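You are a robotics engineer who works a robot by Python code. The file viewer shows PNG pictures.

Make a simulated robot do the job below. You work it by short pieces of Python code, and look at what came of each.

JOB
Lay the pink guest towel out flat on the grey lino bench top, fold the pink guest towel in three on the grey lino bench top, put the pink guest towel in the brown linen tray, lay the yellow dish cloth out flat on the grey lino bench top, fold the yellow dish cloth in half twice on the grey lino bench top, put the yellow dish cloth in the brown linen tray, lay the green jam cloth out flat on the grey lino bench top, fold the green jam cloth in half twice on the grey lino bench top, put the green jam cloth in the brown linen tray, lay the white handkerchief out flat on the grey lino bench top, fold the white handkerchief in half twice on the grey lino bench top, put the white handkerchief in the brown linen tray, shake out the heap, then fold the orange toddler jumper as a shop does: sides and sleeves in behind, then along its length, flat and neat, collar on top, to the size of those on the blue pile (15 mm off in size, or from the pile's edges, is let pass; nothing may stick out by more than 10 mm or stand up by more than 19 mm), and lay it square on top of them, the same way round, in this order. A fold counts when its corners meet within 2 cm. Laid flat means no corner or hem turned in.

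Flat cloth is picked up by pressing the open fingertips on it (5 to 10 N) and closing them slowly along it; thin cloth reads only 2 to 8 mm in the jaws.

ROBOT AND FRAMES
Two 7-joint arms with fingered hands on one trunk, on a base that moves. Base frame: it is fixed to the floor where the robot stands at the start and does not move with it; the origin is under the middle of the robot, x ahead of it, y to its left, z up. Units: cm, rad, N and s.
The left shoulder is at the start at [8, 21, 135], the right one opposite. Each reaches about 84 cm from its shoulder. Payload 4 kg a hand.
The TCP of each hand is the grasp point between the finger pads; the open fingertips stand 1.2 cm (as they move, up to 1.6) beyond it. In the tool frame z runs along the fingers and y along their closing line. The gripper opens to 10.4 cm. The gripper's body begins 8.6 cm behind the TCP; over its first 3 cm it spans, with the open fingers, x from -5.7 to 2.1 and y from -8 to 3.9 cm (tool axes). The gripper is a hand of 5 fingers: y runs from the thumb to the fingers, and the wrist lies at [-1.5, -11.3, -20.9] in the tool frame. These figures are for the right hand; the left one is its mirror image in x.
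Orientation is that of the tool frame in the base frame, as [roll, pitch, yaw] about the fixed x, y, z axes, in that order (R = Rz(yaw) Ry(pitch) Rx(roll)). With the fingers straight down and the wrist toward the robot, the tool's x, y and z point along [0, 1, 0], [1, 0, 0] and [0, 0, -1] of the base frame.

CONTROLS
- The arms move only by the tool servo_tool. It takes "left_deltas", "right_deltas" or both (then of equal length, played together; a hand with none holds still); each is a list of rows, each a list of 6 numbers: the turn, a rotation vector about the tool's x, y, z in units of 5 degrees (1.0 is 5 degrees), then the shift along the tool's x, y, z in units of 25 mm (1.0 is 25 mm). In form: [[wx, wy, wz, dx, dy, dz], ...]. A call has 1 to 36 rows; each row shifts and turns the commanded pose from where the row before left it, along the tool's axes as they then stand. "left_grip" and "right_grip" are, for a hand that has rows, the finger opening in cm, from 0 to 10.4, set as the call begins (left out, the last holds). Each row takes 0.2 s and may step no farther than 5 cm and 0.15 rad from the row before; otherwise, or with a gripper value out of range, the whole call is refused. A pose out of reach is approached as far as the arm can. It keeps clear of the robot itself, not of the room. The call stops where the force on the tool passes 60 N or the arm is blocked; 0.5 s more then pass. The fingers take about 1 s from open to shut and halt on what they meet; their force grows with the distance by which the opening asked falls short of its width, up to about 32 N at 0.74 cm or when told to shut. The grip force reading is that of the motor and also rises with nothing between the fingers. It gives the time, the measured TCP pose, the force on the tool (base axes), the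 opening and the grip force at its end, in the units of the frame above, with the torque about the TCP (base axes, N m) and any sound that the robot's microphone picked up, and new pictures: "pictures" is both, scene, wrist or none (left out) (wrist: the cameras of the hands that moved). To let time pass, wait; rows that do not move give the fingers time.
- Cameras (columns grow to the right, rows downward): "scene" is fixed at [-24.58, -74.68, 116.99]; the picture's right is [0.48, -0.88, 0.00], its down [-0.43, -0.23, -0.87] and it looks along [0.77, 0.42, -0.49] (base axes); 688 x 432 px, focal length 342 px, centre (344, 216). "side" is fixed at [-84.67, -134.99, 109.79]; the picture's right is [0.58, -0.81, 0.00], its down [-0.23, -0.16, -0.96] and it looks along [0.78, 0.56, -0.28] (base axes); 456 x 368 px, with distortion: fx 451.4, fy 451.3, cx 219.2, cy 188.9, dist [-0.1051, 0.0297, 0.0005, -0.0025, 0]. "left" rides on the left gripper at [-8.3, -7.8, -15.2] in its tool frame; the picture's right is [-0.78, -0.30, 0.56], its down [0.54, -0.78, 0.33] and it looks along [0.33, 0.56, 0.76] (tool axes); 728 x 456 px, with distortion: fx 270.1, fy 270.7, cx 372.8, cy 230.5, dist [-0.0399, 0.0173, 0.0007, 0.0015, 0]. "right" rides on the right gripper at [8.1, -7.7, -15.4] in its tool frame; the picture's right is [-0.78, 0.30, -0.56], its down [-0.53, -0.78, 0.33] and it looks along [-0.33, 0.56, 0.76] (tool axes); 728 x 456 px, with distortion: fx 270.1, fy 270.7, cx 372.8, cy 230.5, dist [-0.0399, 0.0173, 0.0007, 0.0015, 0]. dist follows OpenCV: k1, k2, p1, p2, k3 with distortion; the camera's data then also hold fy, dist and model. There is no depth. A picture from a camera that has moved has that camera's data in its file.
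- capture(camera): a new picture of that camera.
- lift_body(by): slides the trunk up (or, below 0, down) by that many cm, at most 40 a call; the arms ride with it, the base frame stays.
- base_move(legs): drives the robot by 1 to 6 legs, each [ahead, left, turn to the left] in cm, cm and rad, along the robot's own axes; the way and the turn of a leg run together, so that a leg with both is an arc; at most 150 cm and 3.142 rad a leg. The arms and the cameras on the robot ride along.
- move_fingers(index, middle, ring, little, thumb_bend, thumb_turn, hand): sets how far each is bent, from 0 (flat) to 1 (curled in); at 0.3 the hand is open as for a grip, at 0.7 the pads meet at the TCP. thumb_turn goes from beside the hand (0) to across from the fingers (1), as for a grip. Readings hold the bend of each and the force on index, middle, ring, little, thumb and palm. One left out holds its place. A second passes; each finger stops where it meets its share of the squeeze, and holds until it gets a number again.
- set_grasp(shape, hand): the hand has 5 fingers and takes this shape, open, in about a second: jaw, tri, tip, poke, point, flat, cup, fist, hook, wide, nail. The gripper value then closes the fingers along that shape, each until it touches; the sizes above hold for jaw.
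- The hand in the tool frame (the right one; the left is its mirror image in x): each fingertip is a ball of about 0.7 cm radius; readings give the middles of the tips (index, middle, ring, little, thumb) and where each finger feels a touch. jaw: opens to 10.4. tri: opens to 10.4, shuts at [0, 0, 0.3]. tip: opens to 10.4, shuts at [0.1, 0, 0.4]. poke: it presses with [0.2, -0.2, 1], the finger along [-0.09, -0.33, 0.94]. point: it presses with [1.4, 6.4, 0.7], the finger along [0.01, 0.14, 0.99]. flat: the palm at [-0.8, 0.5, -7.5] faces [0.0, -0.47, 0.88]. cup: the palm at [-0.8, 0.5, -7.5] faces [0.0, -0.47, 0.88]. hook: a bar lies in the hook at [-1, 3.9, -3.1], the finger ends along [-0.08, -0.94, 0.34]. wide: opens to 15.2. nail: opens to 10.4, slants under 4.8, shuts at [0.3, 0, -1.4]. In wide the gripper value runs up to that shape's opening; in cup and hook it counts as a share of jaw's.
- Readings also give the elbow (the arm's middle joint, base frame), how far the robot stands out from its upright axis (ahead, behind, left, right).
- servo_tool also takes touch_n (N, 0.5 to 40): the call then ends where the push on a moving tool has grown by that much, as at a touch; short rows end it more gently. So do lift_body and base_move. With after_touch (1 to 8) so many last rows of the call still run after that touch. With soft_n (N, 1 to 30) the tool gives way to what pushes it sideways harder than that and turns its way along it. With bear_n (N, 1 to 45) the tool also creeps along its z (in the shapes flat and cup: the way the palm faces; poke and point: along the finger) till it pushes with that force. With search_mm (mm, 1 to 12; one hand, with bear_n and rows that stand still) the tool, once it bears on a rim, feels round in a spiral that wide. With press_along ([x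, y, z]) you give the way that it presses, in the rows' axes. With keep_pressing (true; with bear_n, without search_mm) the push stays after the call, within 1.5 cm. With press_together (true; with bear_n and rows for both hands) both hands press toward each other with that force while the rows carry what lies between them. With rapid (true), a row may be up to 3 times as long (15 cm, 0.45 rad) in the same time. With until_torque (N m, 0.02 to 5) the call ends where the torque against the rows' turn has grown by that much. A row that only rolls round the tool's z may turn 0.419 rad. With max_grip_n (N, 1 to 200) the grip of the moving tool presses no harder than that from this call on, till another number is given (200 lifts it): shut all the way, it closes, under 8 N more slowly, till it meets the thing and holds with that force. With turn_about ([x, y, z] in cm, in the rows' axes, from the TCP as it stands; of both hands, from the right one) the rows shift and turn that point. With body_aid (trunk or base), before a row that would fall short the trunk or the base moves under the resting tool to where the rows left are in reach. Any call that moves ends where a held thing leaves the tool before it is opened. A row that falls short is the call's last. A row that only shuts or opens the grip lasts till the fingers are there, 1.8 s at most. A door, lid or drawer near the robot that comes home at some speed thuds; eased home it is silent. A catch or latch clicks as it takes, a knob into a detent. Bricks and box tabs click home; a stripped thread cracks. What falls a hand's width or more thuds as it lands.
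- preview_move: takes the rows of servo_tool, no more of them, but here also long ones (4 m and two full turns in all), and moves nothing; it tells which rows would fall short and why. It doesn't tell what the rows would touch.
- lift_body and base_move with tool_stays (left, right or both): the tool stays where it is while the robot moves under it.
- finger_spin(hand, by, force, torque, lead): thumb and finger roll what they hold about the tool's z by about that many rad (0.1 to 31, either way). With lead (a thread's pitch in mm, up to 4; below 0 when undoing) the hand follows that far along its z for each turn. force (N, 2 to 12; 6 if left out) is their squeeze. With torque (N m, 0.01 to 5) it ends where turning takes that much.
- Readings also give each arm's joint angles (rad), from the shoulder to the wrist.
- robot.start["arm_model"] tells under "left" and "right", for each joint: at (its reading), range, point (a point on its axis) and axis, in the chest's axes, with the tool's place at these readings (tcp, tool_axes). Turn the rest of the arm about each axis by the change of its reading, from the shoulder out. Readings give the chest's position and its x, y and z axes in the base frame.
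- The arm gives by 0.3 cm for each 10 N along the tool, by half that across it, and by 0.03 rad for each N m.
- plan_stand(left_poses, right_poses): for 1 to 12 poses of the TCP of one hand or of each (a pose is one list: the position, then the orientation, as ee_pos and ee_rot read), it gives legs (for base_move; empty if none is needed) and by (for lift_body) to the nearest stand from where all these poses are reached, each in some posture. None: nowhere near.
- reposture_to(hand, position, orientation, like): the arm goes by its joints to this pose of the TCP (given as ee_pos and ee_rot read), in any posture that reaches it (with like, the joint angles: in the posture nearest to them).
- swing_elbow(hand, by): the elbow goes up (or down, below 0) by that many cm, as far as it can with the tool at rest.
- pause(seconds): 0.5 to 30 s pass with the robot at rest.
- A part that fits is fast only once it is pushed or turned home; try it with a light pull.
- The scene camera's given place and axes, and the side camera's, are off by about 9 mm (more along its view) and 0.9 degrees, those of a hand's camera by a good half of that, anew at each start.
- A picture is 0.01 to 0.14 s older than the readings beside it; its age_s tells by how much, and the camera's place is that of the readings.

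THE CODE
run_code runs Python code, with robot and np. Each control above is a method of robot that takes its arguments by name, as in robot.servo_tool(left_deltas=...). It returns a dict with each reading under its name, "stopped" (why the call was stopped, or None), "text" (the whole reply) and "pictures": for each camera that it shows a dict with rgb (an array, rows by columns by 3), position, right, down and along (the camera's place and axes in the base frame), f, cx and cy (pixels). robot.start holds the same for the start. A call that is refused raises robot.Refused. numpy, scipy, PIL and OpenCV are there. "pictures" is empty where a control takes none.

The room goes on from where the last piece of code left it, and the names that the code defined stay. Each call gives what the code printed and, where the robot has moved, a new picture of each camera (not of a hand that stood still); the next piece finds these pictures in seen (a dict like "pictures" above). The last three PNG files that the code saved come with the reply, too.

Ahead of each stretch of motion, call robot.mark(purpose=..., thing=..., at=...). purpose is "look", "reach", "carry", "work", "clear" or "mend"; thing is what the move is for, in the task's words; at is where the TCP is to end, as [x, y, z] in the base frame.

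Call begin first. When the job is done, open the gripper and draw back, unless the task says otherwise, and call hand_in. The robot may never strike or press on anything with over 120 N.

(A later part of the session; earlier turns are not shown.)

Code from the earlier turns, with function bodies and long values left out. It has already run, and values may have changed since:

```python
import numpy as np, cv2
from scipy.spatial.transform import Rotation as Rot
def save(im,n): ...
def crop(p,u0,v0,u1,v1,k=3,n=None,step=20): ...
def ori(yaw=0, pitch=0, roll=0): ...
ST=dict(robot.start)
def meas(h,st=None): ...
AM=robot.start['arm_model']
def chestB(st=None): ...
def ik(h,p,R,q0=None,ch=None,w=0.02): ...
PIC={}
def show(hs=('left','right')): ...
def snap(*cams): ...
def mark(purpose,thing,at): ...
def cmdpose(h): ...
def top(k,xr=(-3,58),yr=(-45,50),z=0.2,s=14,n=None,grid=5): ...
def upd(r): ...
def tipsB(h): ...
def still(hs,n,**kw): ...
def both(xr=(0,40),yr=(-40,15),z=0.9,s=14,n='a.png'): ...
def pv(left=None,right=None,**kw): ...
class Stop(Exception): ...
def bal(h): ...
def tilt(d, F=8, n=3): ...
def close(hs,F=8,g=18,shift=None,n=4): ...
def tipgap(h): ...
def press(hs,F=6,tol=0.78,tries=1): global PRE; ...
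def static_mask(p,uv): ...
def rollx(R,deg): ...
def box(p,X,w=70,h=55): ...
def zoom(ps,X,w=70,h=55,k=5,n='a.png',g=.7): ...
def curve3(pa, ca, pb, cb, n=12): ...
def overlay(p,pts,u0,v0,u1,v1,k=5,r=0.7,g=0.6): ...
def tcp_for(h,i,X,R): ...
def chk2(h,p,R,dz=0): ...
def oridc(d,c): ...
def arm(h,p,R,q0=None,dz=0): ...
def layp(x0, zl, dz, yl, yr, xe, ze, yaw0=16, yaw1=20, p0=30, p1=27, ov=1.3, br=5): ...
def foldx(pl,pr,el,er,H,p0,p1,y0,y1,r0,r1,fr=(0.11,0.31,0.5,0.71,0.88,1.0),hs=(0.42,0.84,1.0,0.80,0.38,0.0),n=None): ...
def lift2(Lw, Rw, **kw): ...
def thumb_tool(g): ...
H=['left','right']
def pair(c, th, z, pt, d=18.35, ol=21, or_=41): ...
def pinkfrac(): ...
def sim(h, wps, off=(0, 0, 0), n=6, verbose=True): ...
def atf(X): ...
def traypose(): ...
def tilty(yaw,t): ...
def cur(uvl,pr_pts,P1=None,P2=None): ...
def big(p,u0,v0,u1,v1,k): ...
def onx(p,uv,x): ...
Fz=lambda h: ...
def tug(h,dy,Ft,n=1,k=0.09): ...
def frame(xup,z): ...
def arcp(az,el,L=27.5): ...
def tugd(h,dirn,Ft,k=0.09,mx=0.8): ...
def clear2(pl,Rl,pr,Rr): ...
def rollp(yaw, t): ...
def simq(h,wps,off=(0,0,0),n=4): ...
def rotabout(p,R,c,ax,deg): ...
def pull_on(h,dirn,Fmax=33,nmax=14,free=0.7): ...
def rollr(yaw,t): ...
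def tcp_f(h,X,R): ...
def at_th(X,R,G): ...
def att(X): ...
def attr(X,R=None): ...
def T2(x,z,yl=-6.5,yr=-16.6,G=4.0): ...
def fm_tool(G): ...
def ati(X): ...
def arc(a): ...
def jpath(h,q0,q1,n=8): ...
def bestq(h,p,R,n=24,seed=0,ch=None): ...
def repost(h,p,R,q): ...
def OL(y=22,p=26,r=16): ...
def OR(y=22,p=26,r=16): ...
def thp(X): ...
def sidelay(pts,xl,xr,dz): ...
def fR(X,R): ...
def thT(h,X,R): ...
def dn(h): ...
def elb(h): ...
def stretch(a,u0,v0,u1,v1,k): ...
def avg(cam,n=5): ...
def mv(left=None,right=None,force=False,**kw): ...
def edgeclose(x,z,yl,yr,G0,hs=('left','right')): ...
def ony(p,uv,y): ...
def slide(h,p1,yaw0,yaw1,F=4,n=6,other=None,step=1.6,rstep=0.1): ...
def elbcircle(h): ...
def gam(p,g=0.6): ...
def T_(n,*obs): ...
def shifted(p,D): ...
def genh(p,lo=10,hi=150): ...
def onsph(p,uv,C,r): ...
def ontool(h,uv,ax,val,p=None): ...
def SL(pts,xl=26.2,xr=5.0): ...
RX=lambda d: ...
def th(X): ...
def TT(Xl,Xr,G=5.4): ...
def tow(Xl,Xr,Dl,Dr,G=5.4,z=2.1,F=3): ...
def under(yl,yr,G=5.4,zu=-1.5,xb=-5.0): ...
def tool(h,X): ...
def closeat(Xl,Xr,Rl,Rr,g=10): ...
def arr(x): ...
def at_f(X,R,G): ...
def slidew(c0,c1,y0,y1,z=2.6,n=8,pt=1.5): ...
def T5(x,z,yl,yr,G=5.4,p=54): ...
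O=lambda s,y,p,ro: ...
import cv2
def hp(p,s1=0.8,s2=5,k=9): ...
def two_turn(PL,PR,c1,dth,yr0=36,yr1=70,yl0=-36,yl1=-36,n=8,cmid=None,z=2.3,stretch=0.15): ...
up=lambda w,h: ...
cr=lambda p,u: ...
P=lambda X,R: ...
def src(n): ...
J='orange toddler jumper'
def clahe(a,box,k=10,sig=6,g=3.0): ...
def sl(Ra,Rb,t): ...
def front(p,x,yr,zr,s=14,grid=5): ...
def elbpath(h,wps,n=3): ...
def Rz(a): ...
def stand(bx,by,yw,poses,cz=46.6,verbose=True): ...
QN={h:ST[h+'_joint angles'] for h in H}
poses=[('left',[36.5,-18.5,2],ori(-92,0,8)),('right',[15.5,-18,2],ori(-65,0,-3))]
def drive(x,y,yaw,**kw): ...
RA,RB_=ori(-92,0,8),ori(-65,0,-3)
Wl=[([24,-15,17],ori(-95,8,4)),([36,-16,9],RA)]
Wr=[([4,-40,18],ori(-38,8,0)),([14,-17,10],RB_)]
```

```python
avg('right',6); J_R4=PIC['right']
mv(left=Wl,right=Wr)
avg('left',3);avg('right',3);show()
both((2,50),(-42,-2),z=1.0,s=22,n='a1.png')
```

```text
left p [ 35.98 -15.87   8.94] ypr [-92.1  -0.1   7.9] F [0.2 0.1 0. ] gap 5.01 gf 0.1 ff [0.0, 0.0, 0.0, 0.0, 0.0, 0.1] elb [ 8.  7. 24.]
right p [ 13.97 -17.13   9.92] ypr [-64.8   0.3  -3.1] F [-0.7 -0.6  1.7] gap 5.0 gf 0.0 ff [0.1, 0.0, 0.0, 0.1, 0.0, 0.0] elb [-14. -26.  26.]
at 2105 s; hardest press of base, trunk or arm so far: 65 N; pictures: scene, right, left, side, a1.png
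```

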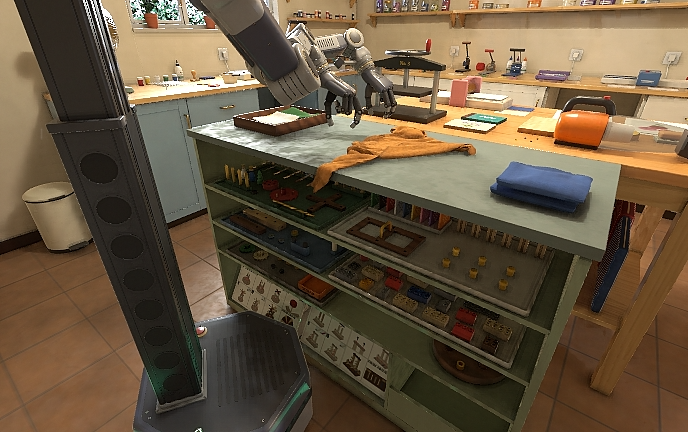

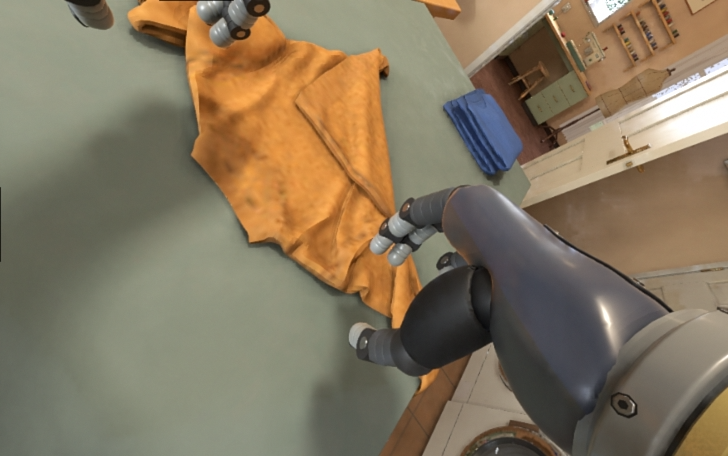

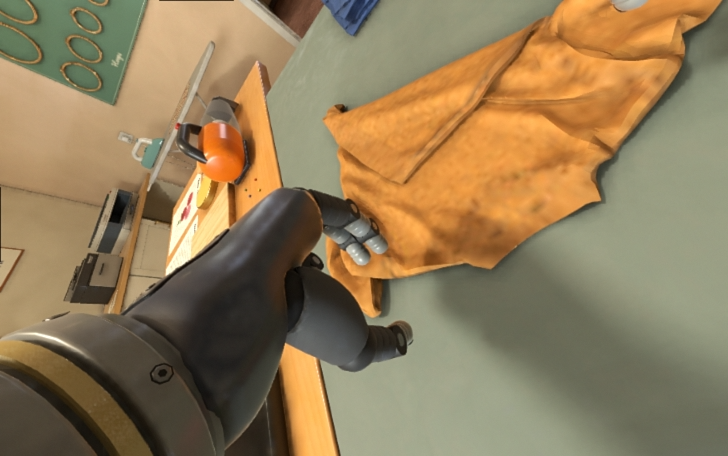

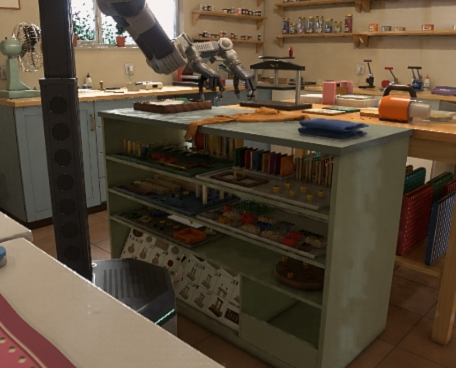

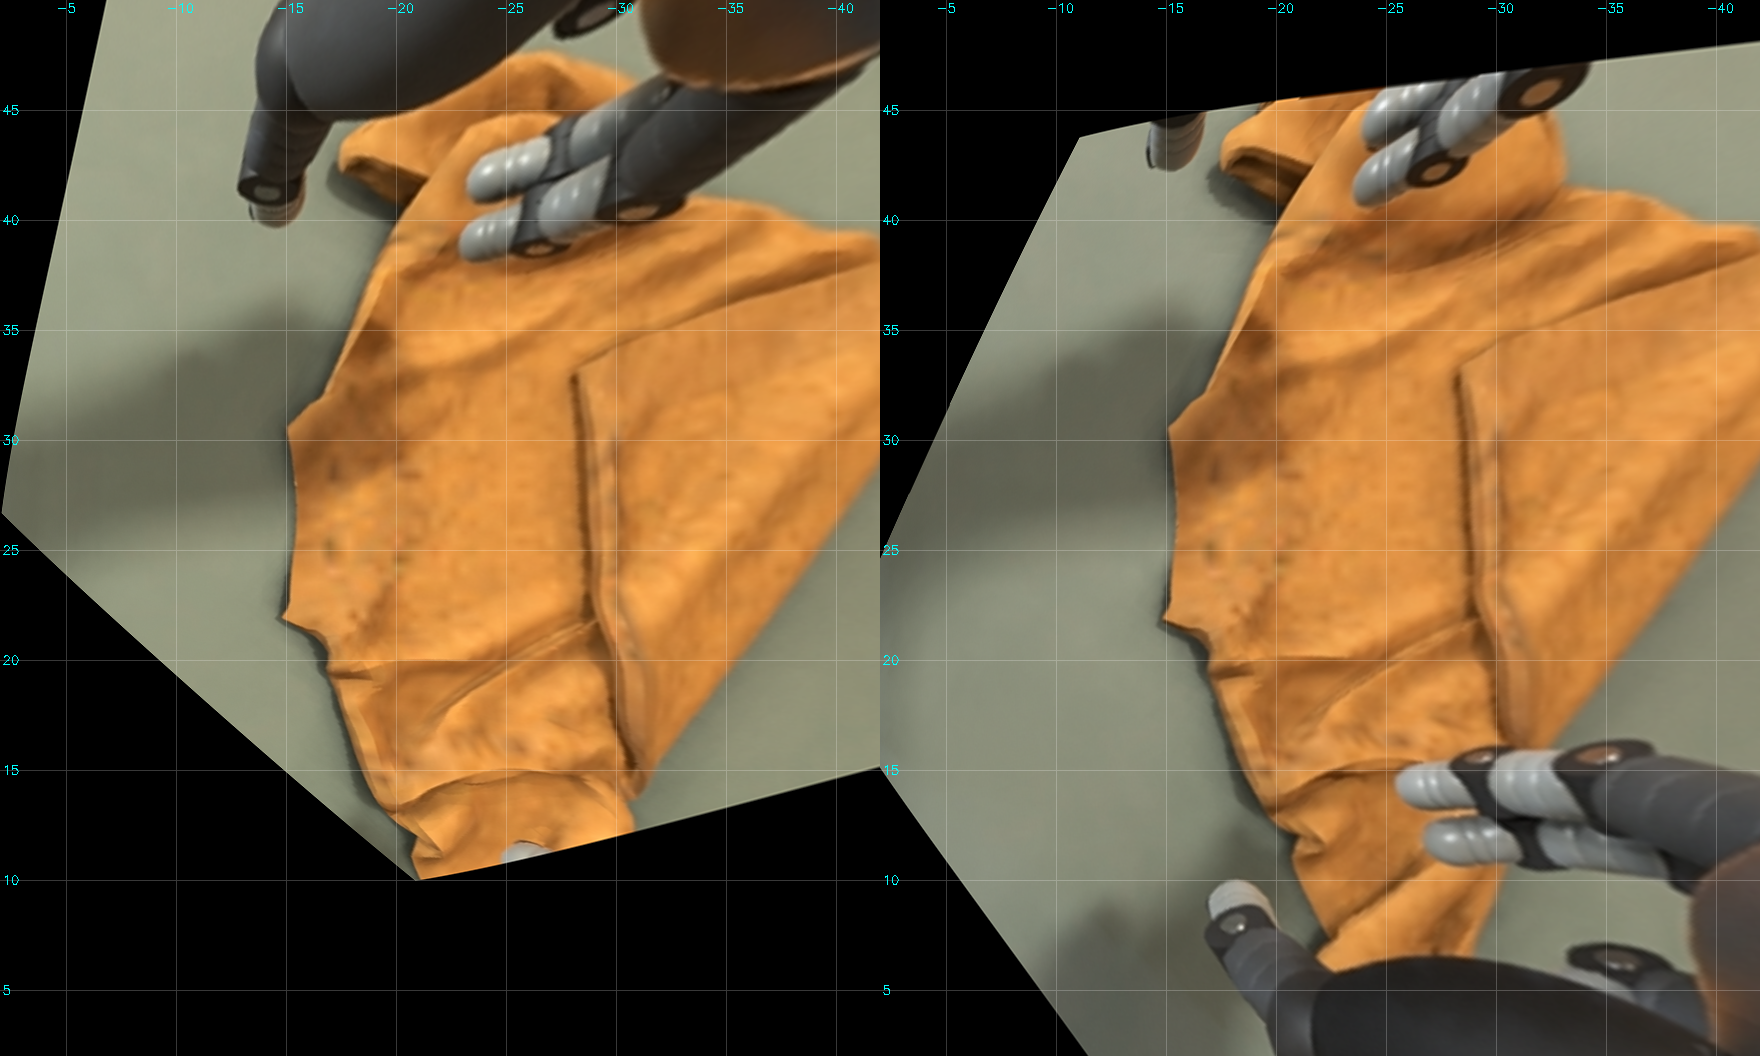

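```python
RA,RB_=ori(-100,0,4),ori(-66,0,-3)
mark('reach',J,[36.3,-19.7,2.2])
mv(left=[([36.3,-19.5,4.5],RA),([36.3,-19.7,2.7],RA)],right=[([16.2,-19.0,4.5],RB_),([16.2,-19.2,2.7],RB_)],lg=4.4,rg=4.4,step=2.5)
press(H,F=4)
show()
for h in H: print(tipsB(h).round(1)[[0,1,4]].tolist())
save(np.hstack([cv2.resize(PIC[h]['rgb'][160:400,250:500],None,fx=3.5,fy=3.5,interpolation=cv2.INTER_CUBIC) for h in H]),'a1.png')
```

```text
bal {'left': (1.1, 2.28, -4.39), 'right': (5.0, 1.48, 0.54)}
bal {'left': (4.3, 0.71, -0.99), 'right': (3.8, 0.81, 1.09)}
left pressed [ 36.35 -19.75   2.33] [-99.9, 1.3, 4.2]
right pressed [ 16.17 -19.     2.26] [-66.3, 1.0, -2.8]
left p [ 36.35 -19.75   2.33] ypr [-99.9   1.3   4.2] F [-0.4 -0.7  4.3] gap 4.33 gf 0.1 ff [0.0, 0.0, 0.0, 0.1, 0.1, 0.0] elb [11.  3. 28.]
right p [ 16.17 -19.     2.26] ypr [-66.3   1.   -2.8] F [-0.3  0.6  3.8] gap 4.34 gf 0.0 ff [0.0, 0.0, 0.1, 0.0, 0.0, 0.0] elb [-14. -25.  26.]
[[35.0, -22.4, 1.9], [36.8, -22.7, 2.0], [36.8, -16.7, 1.9]]
[[18.2, -21.3, 1.9], [16.4, -22.0, 2.0], [15.0, -16.3, 1.9]]
at 2109 s; hardest press of base, trunk or arm so far: 65 N; pictures: scene, right, left, side, a1.png
```

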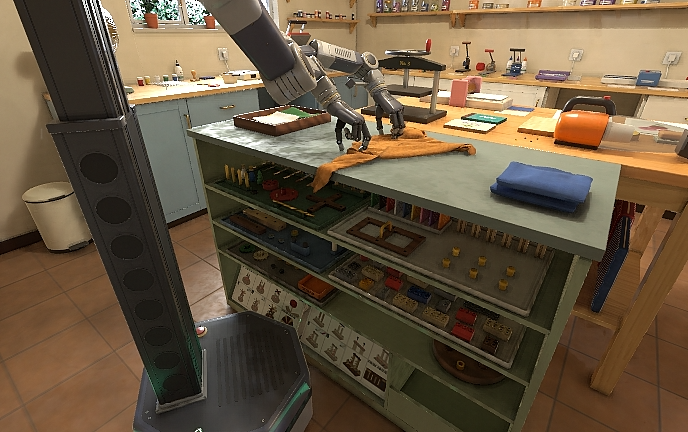

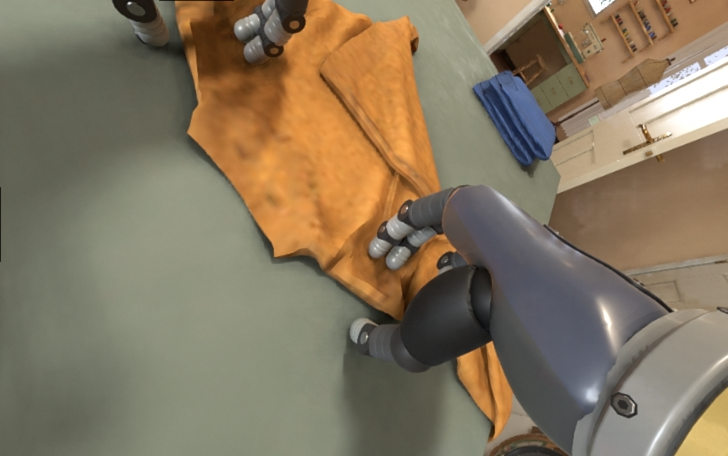

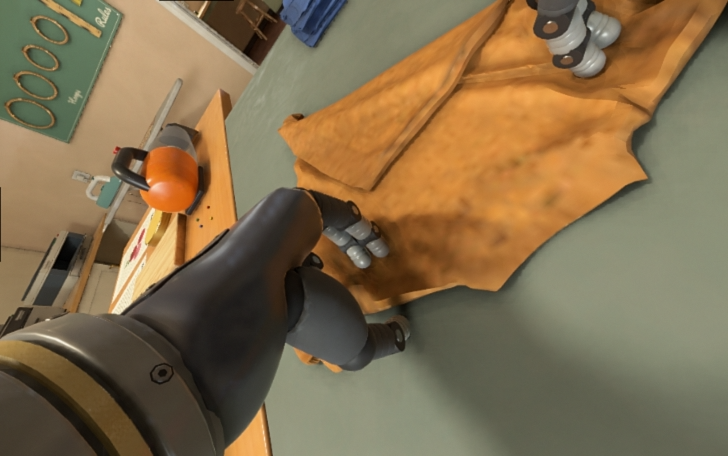

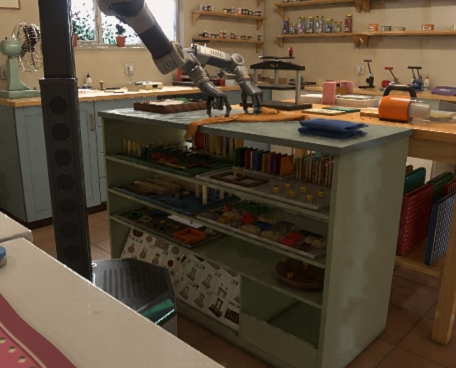

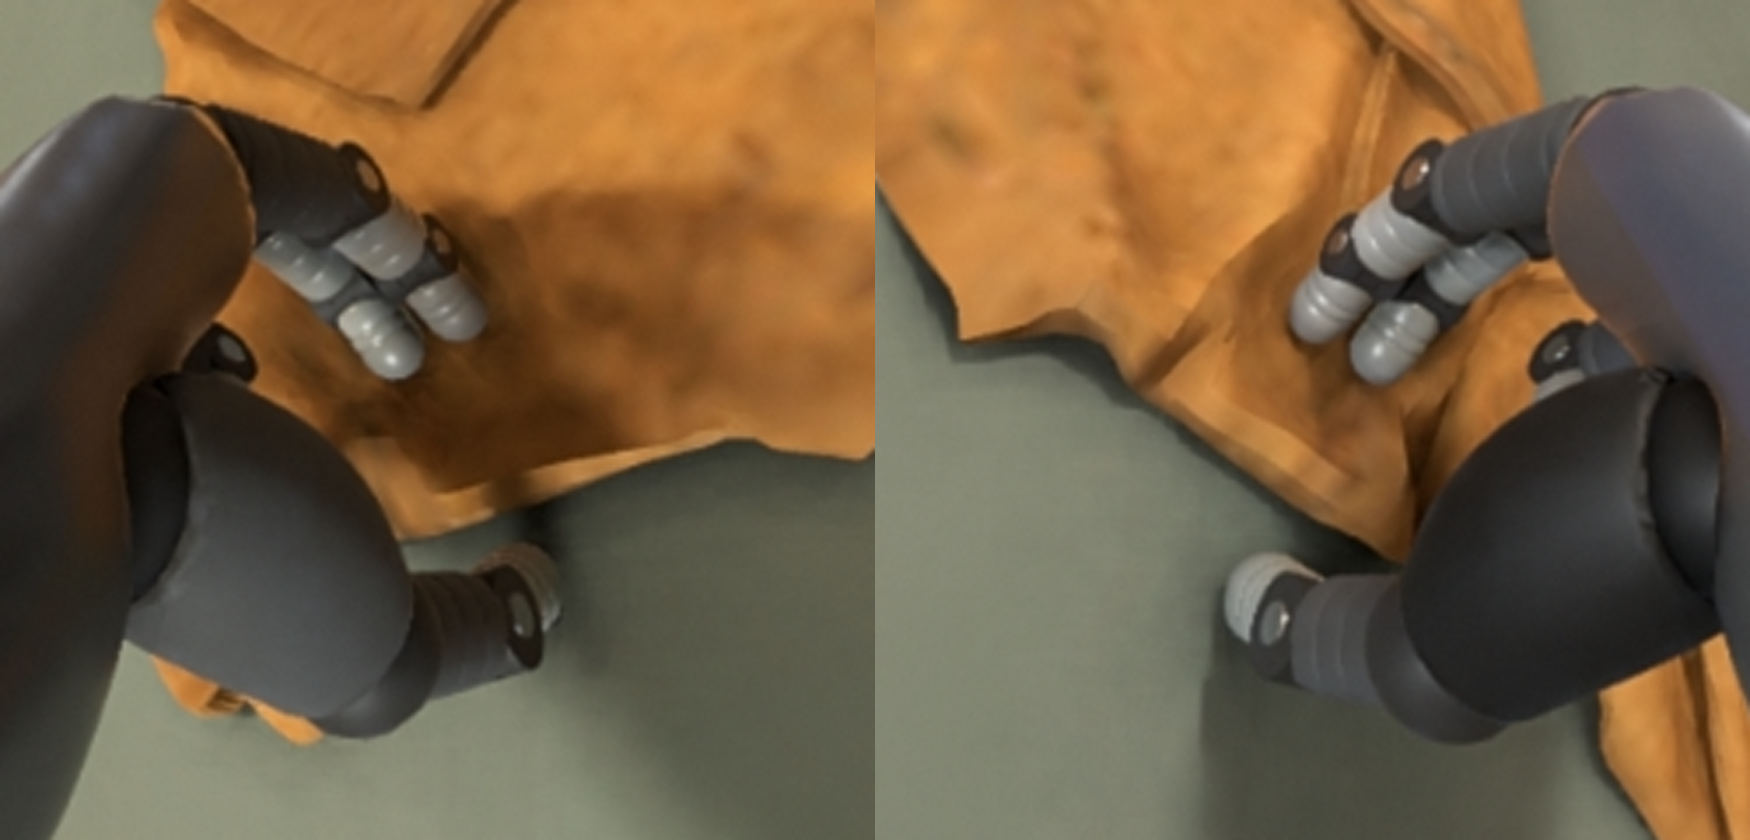

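```python
sh={h:list(meas(h)[1][:2,1]*1.2) for h in H}
close(H,F=3.5,g=11,shift=sh,n=5)
still(H,2,max_grip_n=11); show(); print({h:tipgap(h) for h in H})
snap('left','right')
save(np.hstack([cv2.resize(PIC[h]['rgb'][160:400,250:500],None,fx=3.5,fy=3.5,interpolation=cv2.INTER_CUBIC) for h in H]),'a1.png')
```

```text
left mid ([2.68, 2.65], (3.9, 0.18, -1.26)) dt 1.5 now [ 36.08 -20.91   2.41] tipgap [1.46, 1.55] gap 0.0 F [-0.6, -0.3, 4.2]
right mid ([1.78, 1.81], (1.5, 1.31, -0.17)) dt 1.5 now [ 16.76 -20.12   2.42] tipgap [1.07, 1.21] gap 0.0 F [-0.9, -0.3, 3.6]
left p [ 36.04 -20.89   2.41] ypr [-99.8   1.2   4. ] F [-0.6 -0.6  5. ] gap 0.0 gf 10.9 ff [0.0, 0.1, 0.1, 0.1, 0.0, 0.0] elb [11.  2. 28.]
right p [ 16.76 -20.11   2.43] ypr [-66.4   0.8  -2.9] F [0.2 0.  3.3] gap 0.0 gf 11.3 ff [0.1, 0.0, 0.1, 0.0, 0.1, 0.0] elb [-14. -25.  26.]
{'left': [1.32, 1.31], 'right': [1.07, 1.21]}
at 2113 s; hardest press of base, trunk or arm so far: 65 N; pictures: scene, right, left, side, a1.png
```

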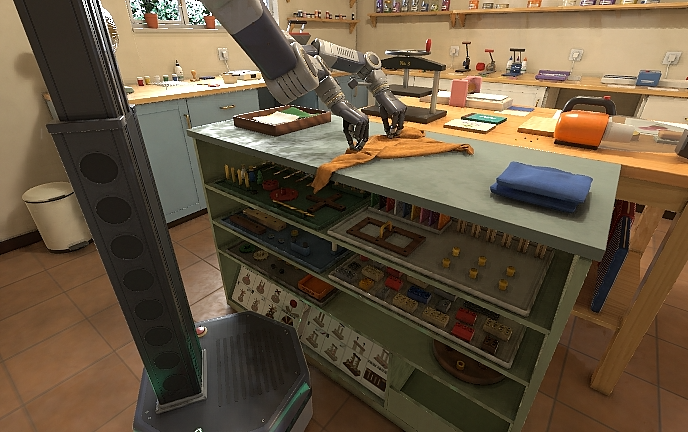

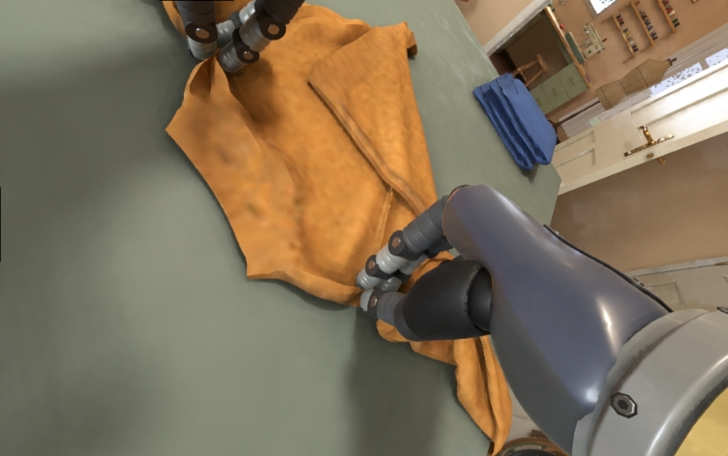

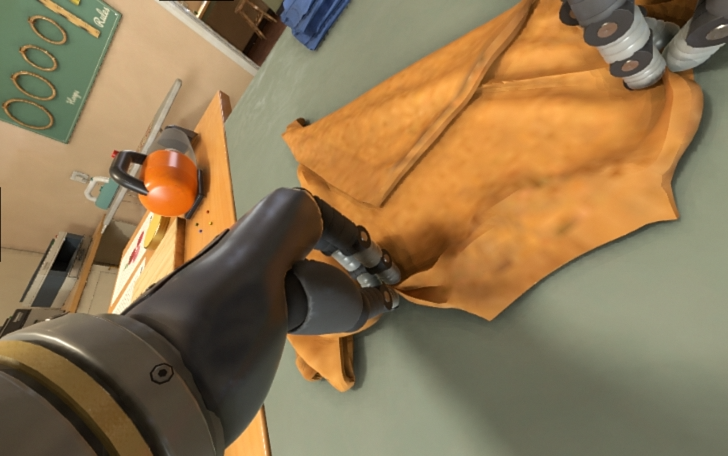

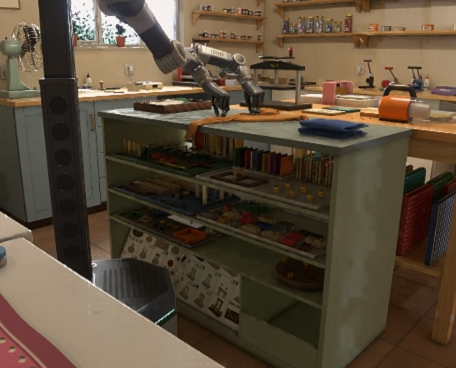

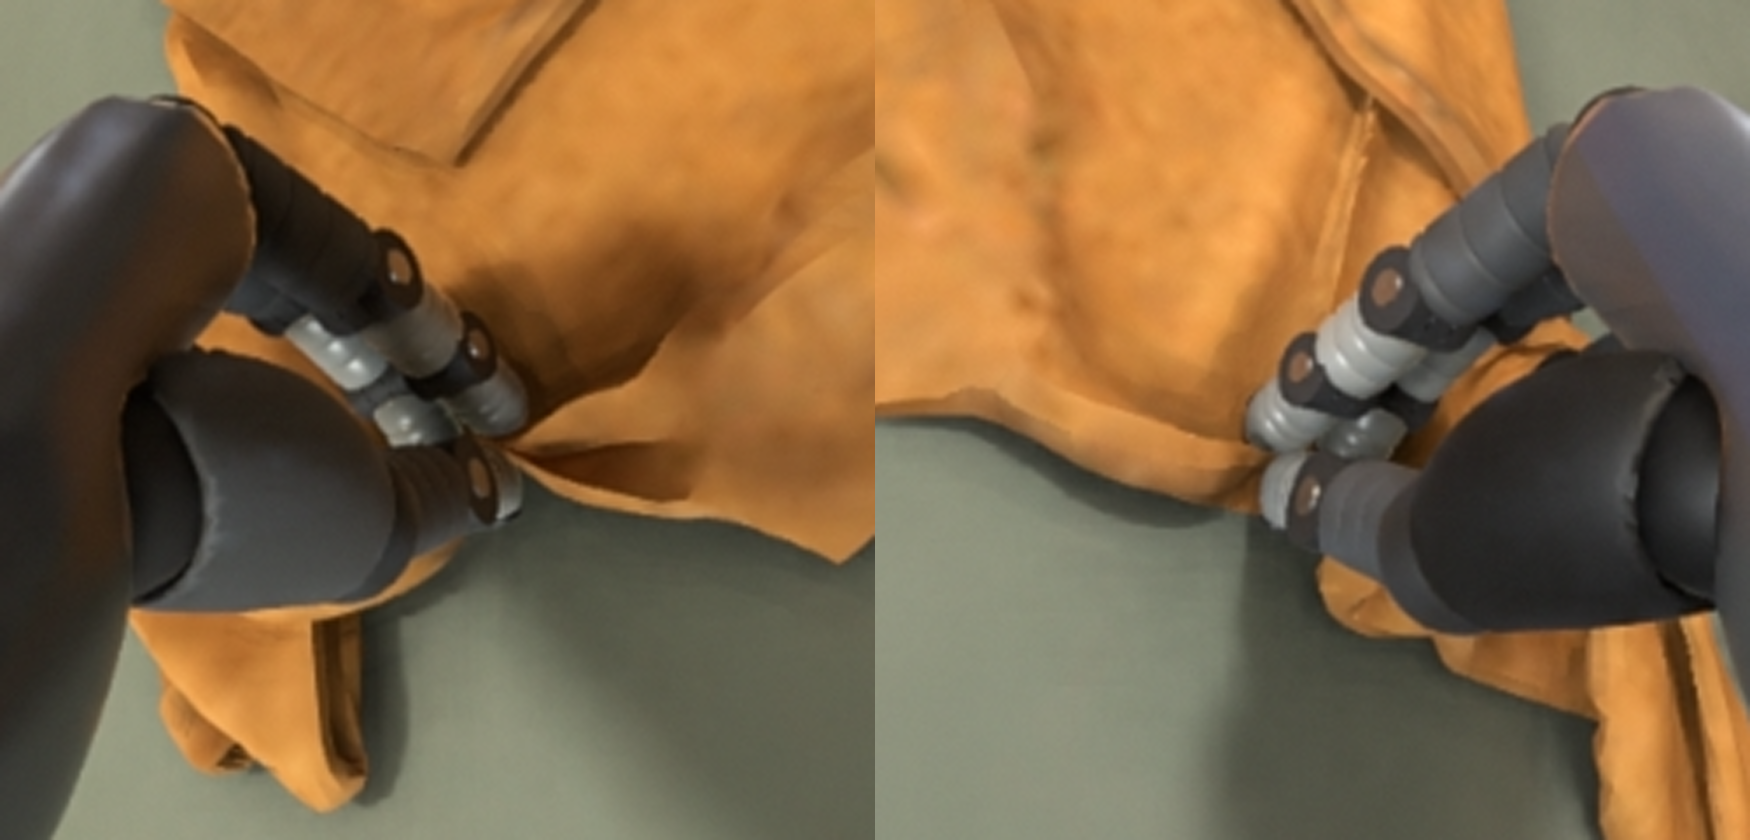

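```python
mark('work',J,[23.8,-28.3,44])
mv(left=[([36,-21,6],ori(-100,3,3)),([35.2,-21.5,14],ori(-96,10,2))],right=[([16.5,-20.5,6],ori(-65,3,-2)),([15.6,-23.5,14],ori(-56,10,0))],step=2.5)
snap('left','right','scene');show(); print({h:tipgap(h) for h in H})
save(np.hstack([cv2.resize(PIC[h]['rgb'][160:456,200:560],None,fx=2.6,fy=2.6,interpolation=cv2.INTER_CUBIC) for h in H]),'a1.png')
```

```text
left p [ 35.14 -21.56  13.96] ypr [-95.9   9.9   2. ] F [-0.7 -0.8 -0.3] gap 0.0 gf 11.3 ff [0.1, 0.1, 0.1, 0.0, 0.0, 0.0] elb [10.  5. 27.]
right p [ 15.5  -23.41  13.78] ypr [-55.7  10.1  -0.1] F [-0.  -0.6 -0.5] gap 0.0 gf 11.4 ff [0.1, 0.0, 0.0, 0.1, 0.0, 0.0] elb [-16. -30.  23.]
{'left': [1.3, 1.31], 'right': [1.07, 1.21]}
at 2115 s; hardest press of base, trunk or arm so far: 65 N; pictures: scene, right, left, side, a1.png
```

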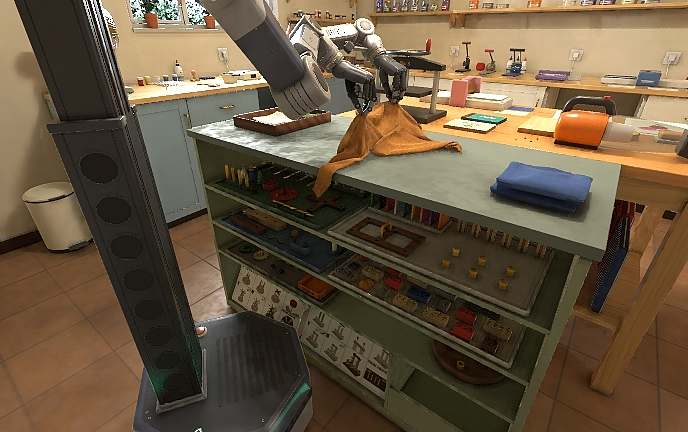

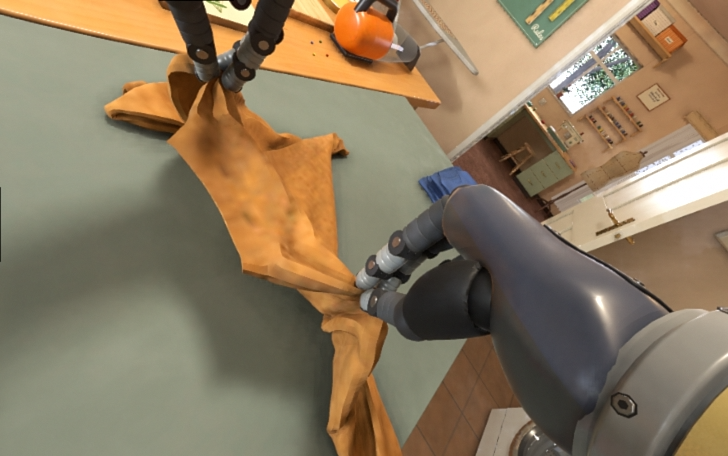

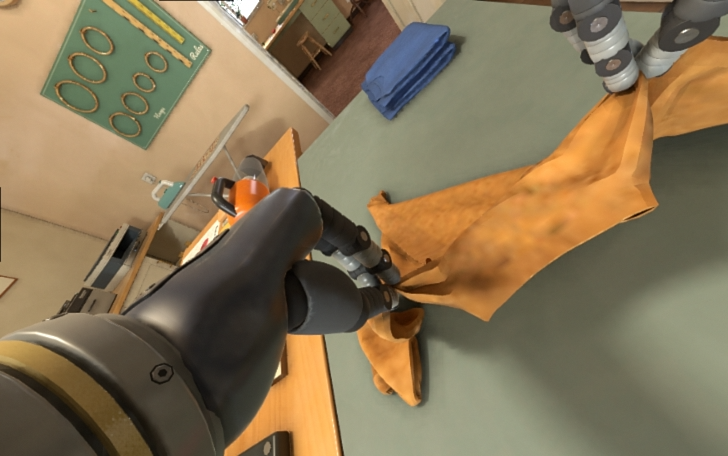

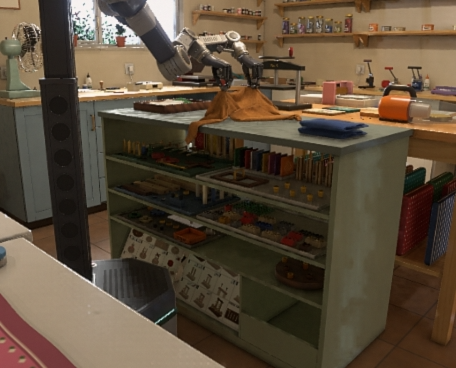

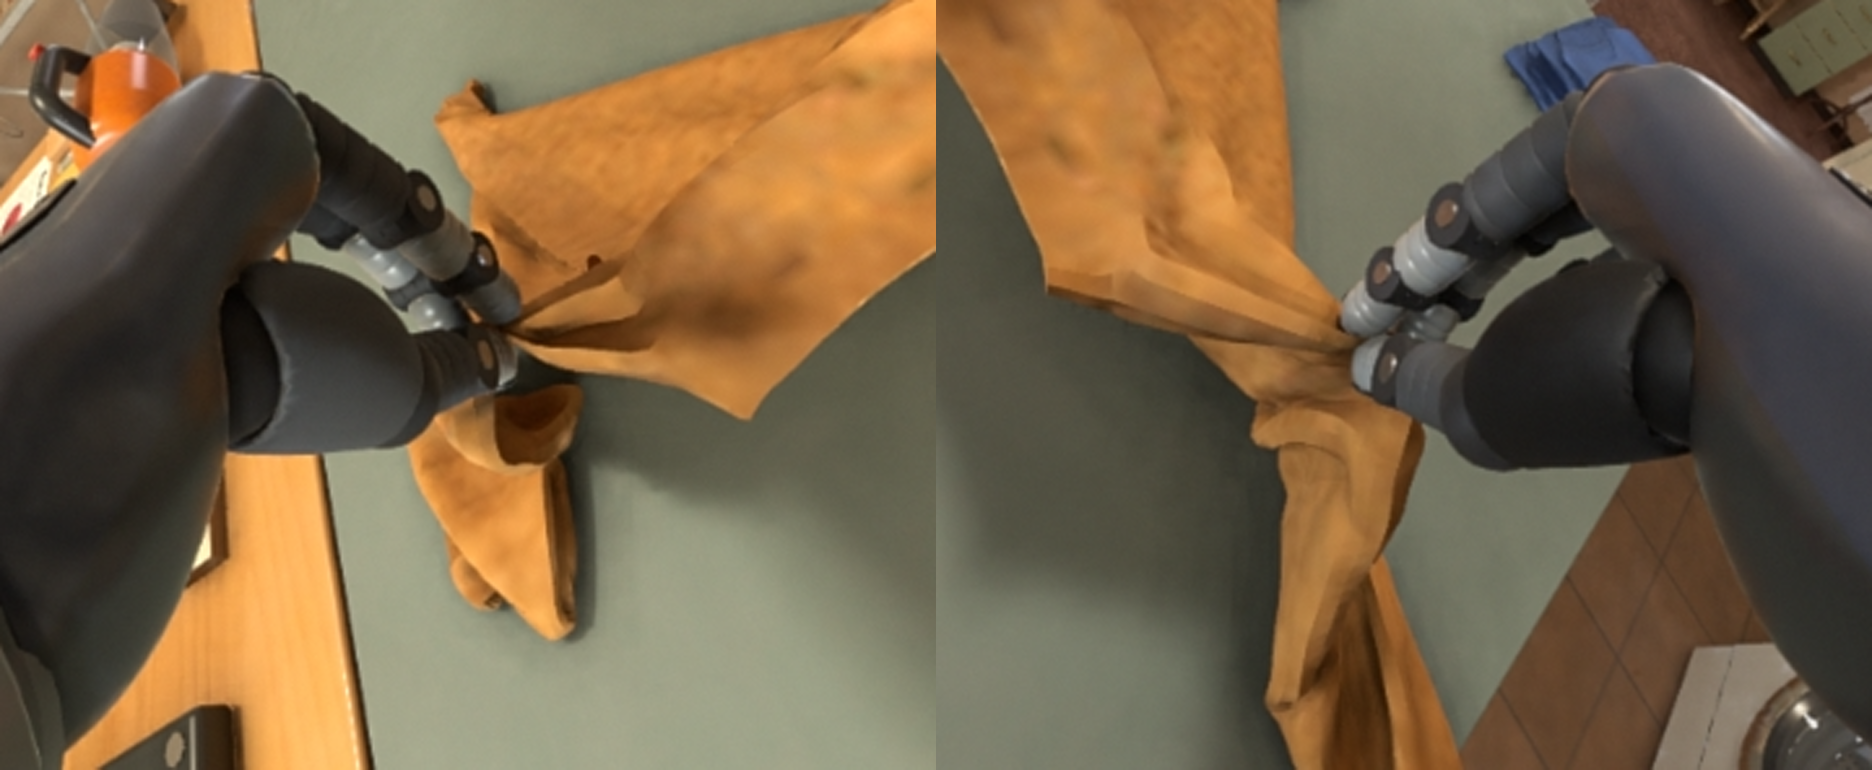

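```python
mv(left=[([31,-23,29],ori(-80,18,0)),([23.8,-28.5,45],ori(-60,28,0))],right=[([14,-34,29],ori(-32,18,0)),([12.7,-45.5,45],ori(-6,28,0))],step=3.5)
mark('carry',J,[23,-15,45])
drive(-35,-25,0)
upd(robot.pause(seconds=1.0))
snap('left','right','scene','side');show()
save(np.hstack([PIC['left']['rgb'],PIC['right']['rgb']]),'a1.png')
crop(PIC['scene'],300,0,520,170,k=6,n='b1.png')
```

```text
base None [-35.  -24.7  46.6] -0.1
left p [ 23.13 -14.48  44.81] ypr [-27.3  28.3  -0.1] F [-0.3 -0.1 -1.1] gap 0.0 gf 11.4 ff [0.0, 0.0, 0.0, 0.0, 0.1, 0.0] elb [-3.  2. 30.]
right p [ 23.49 -35.3   45.07] ypr [27.1 27.9 -0.2] F [ 0.5  0.5 -0.9] gap 0.0 gf 11.1 ff [0.0, 0.0, 0.0, 0.0, 0.0, 0.0] elb [ -3. -54.  31.]
at 2124 s; hardest press of base, trunk or arm so far: 65 N; pictures: scene, right, left, side, a1.png, b1.png
```

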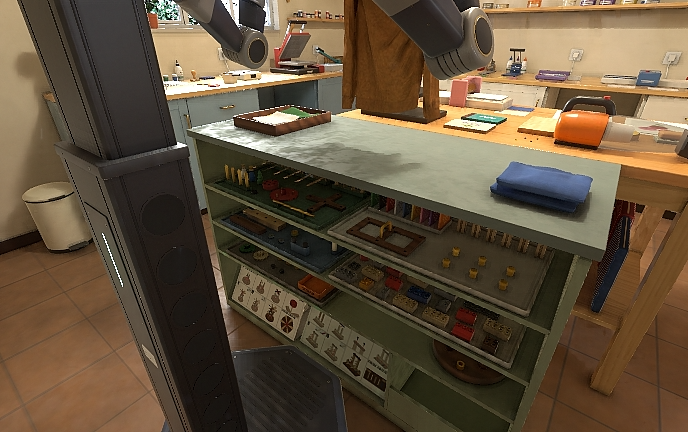

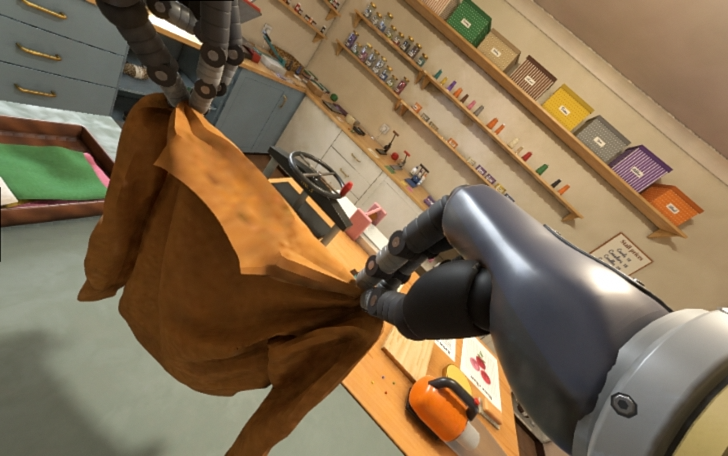

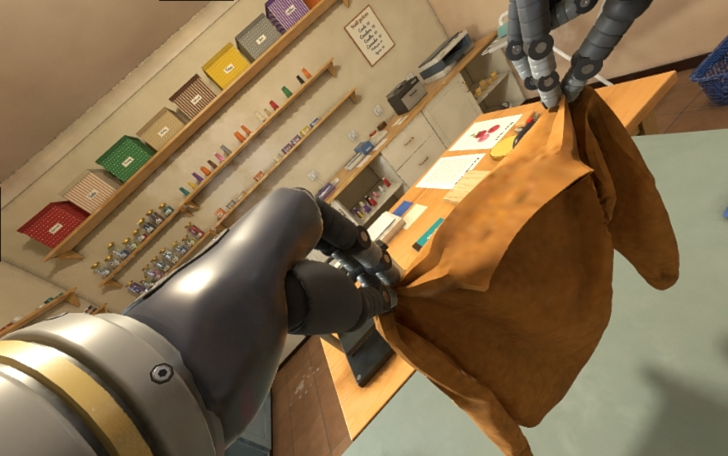

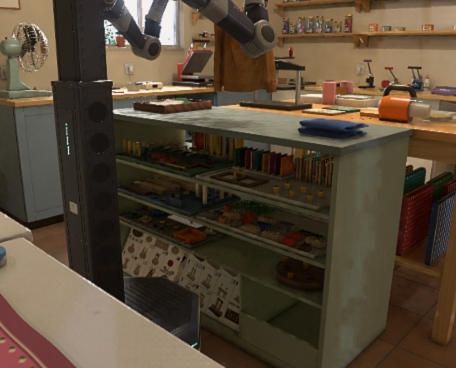

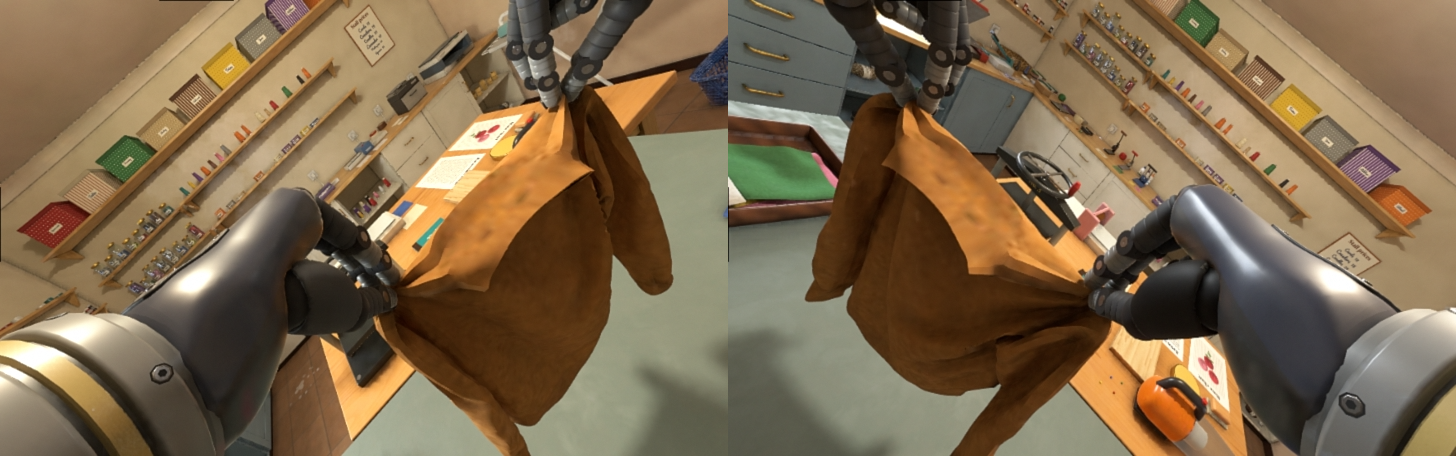

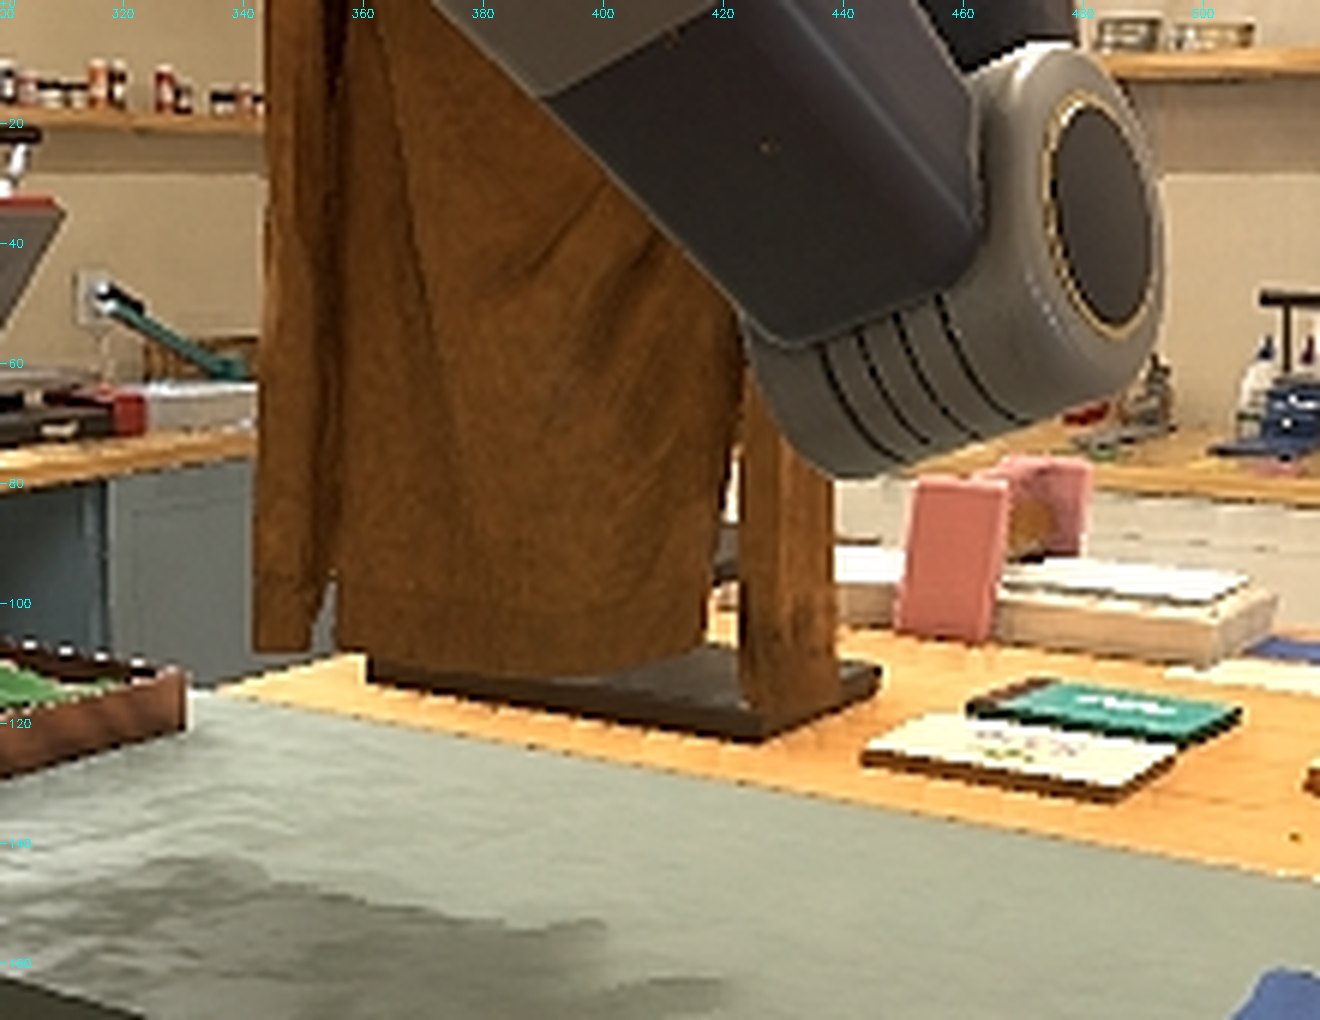

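```python
mark('work',J,[24,-14.5,45])
seq=[(4,7),(0,0),(-7,-7),(0,0),(7,7),(0,0),(-3,-7),(0,0)]
a={}
for h in H:
    R=cmdpose(h)[1]
    a[h+'_deltas']=[[0,0,0]+list(map(float,R.T@np.array([dx,0,dz])/2.5)) for dx,dz in seq]
upd(robot.servo_tool(**a,rapid=True)); print(ST['stopped'])
upd(robot.pause(seconds=1.5))
avg('left',2);avg('right',2);snap('scene','side');show()
save(np.hstack([front(gam(PIC[c],.7),24,(-45,-5),(5,50),s=16) for c in('left','right','scene')]),'a1.png')
```

```text
None
left p [ 23.84 -14.68  44.98] ypr [-27.3  28.3  -0.1] F [ 0.8  0.  -0.7] gap 0.0 gf 11.0 ff [0.0, 0.0, 0.0, 0.1, 0.1, 0.1] elb [-2.  1. 30.]
right p [ 24.21 -35.07  45.28] ypr [27.1 27.9 -0. ] F [-0.   1.  -0.2] gap 0.0 gf 11.3 ff [0.1, 0.0, 0.0, 0.1, 0.0, 0.1] elb [ -3. -54.  31.]
at 2131 s; hardest press of base, trunk or arm so far: 65 N; pictures: scene, right, left, side, a1.png
```

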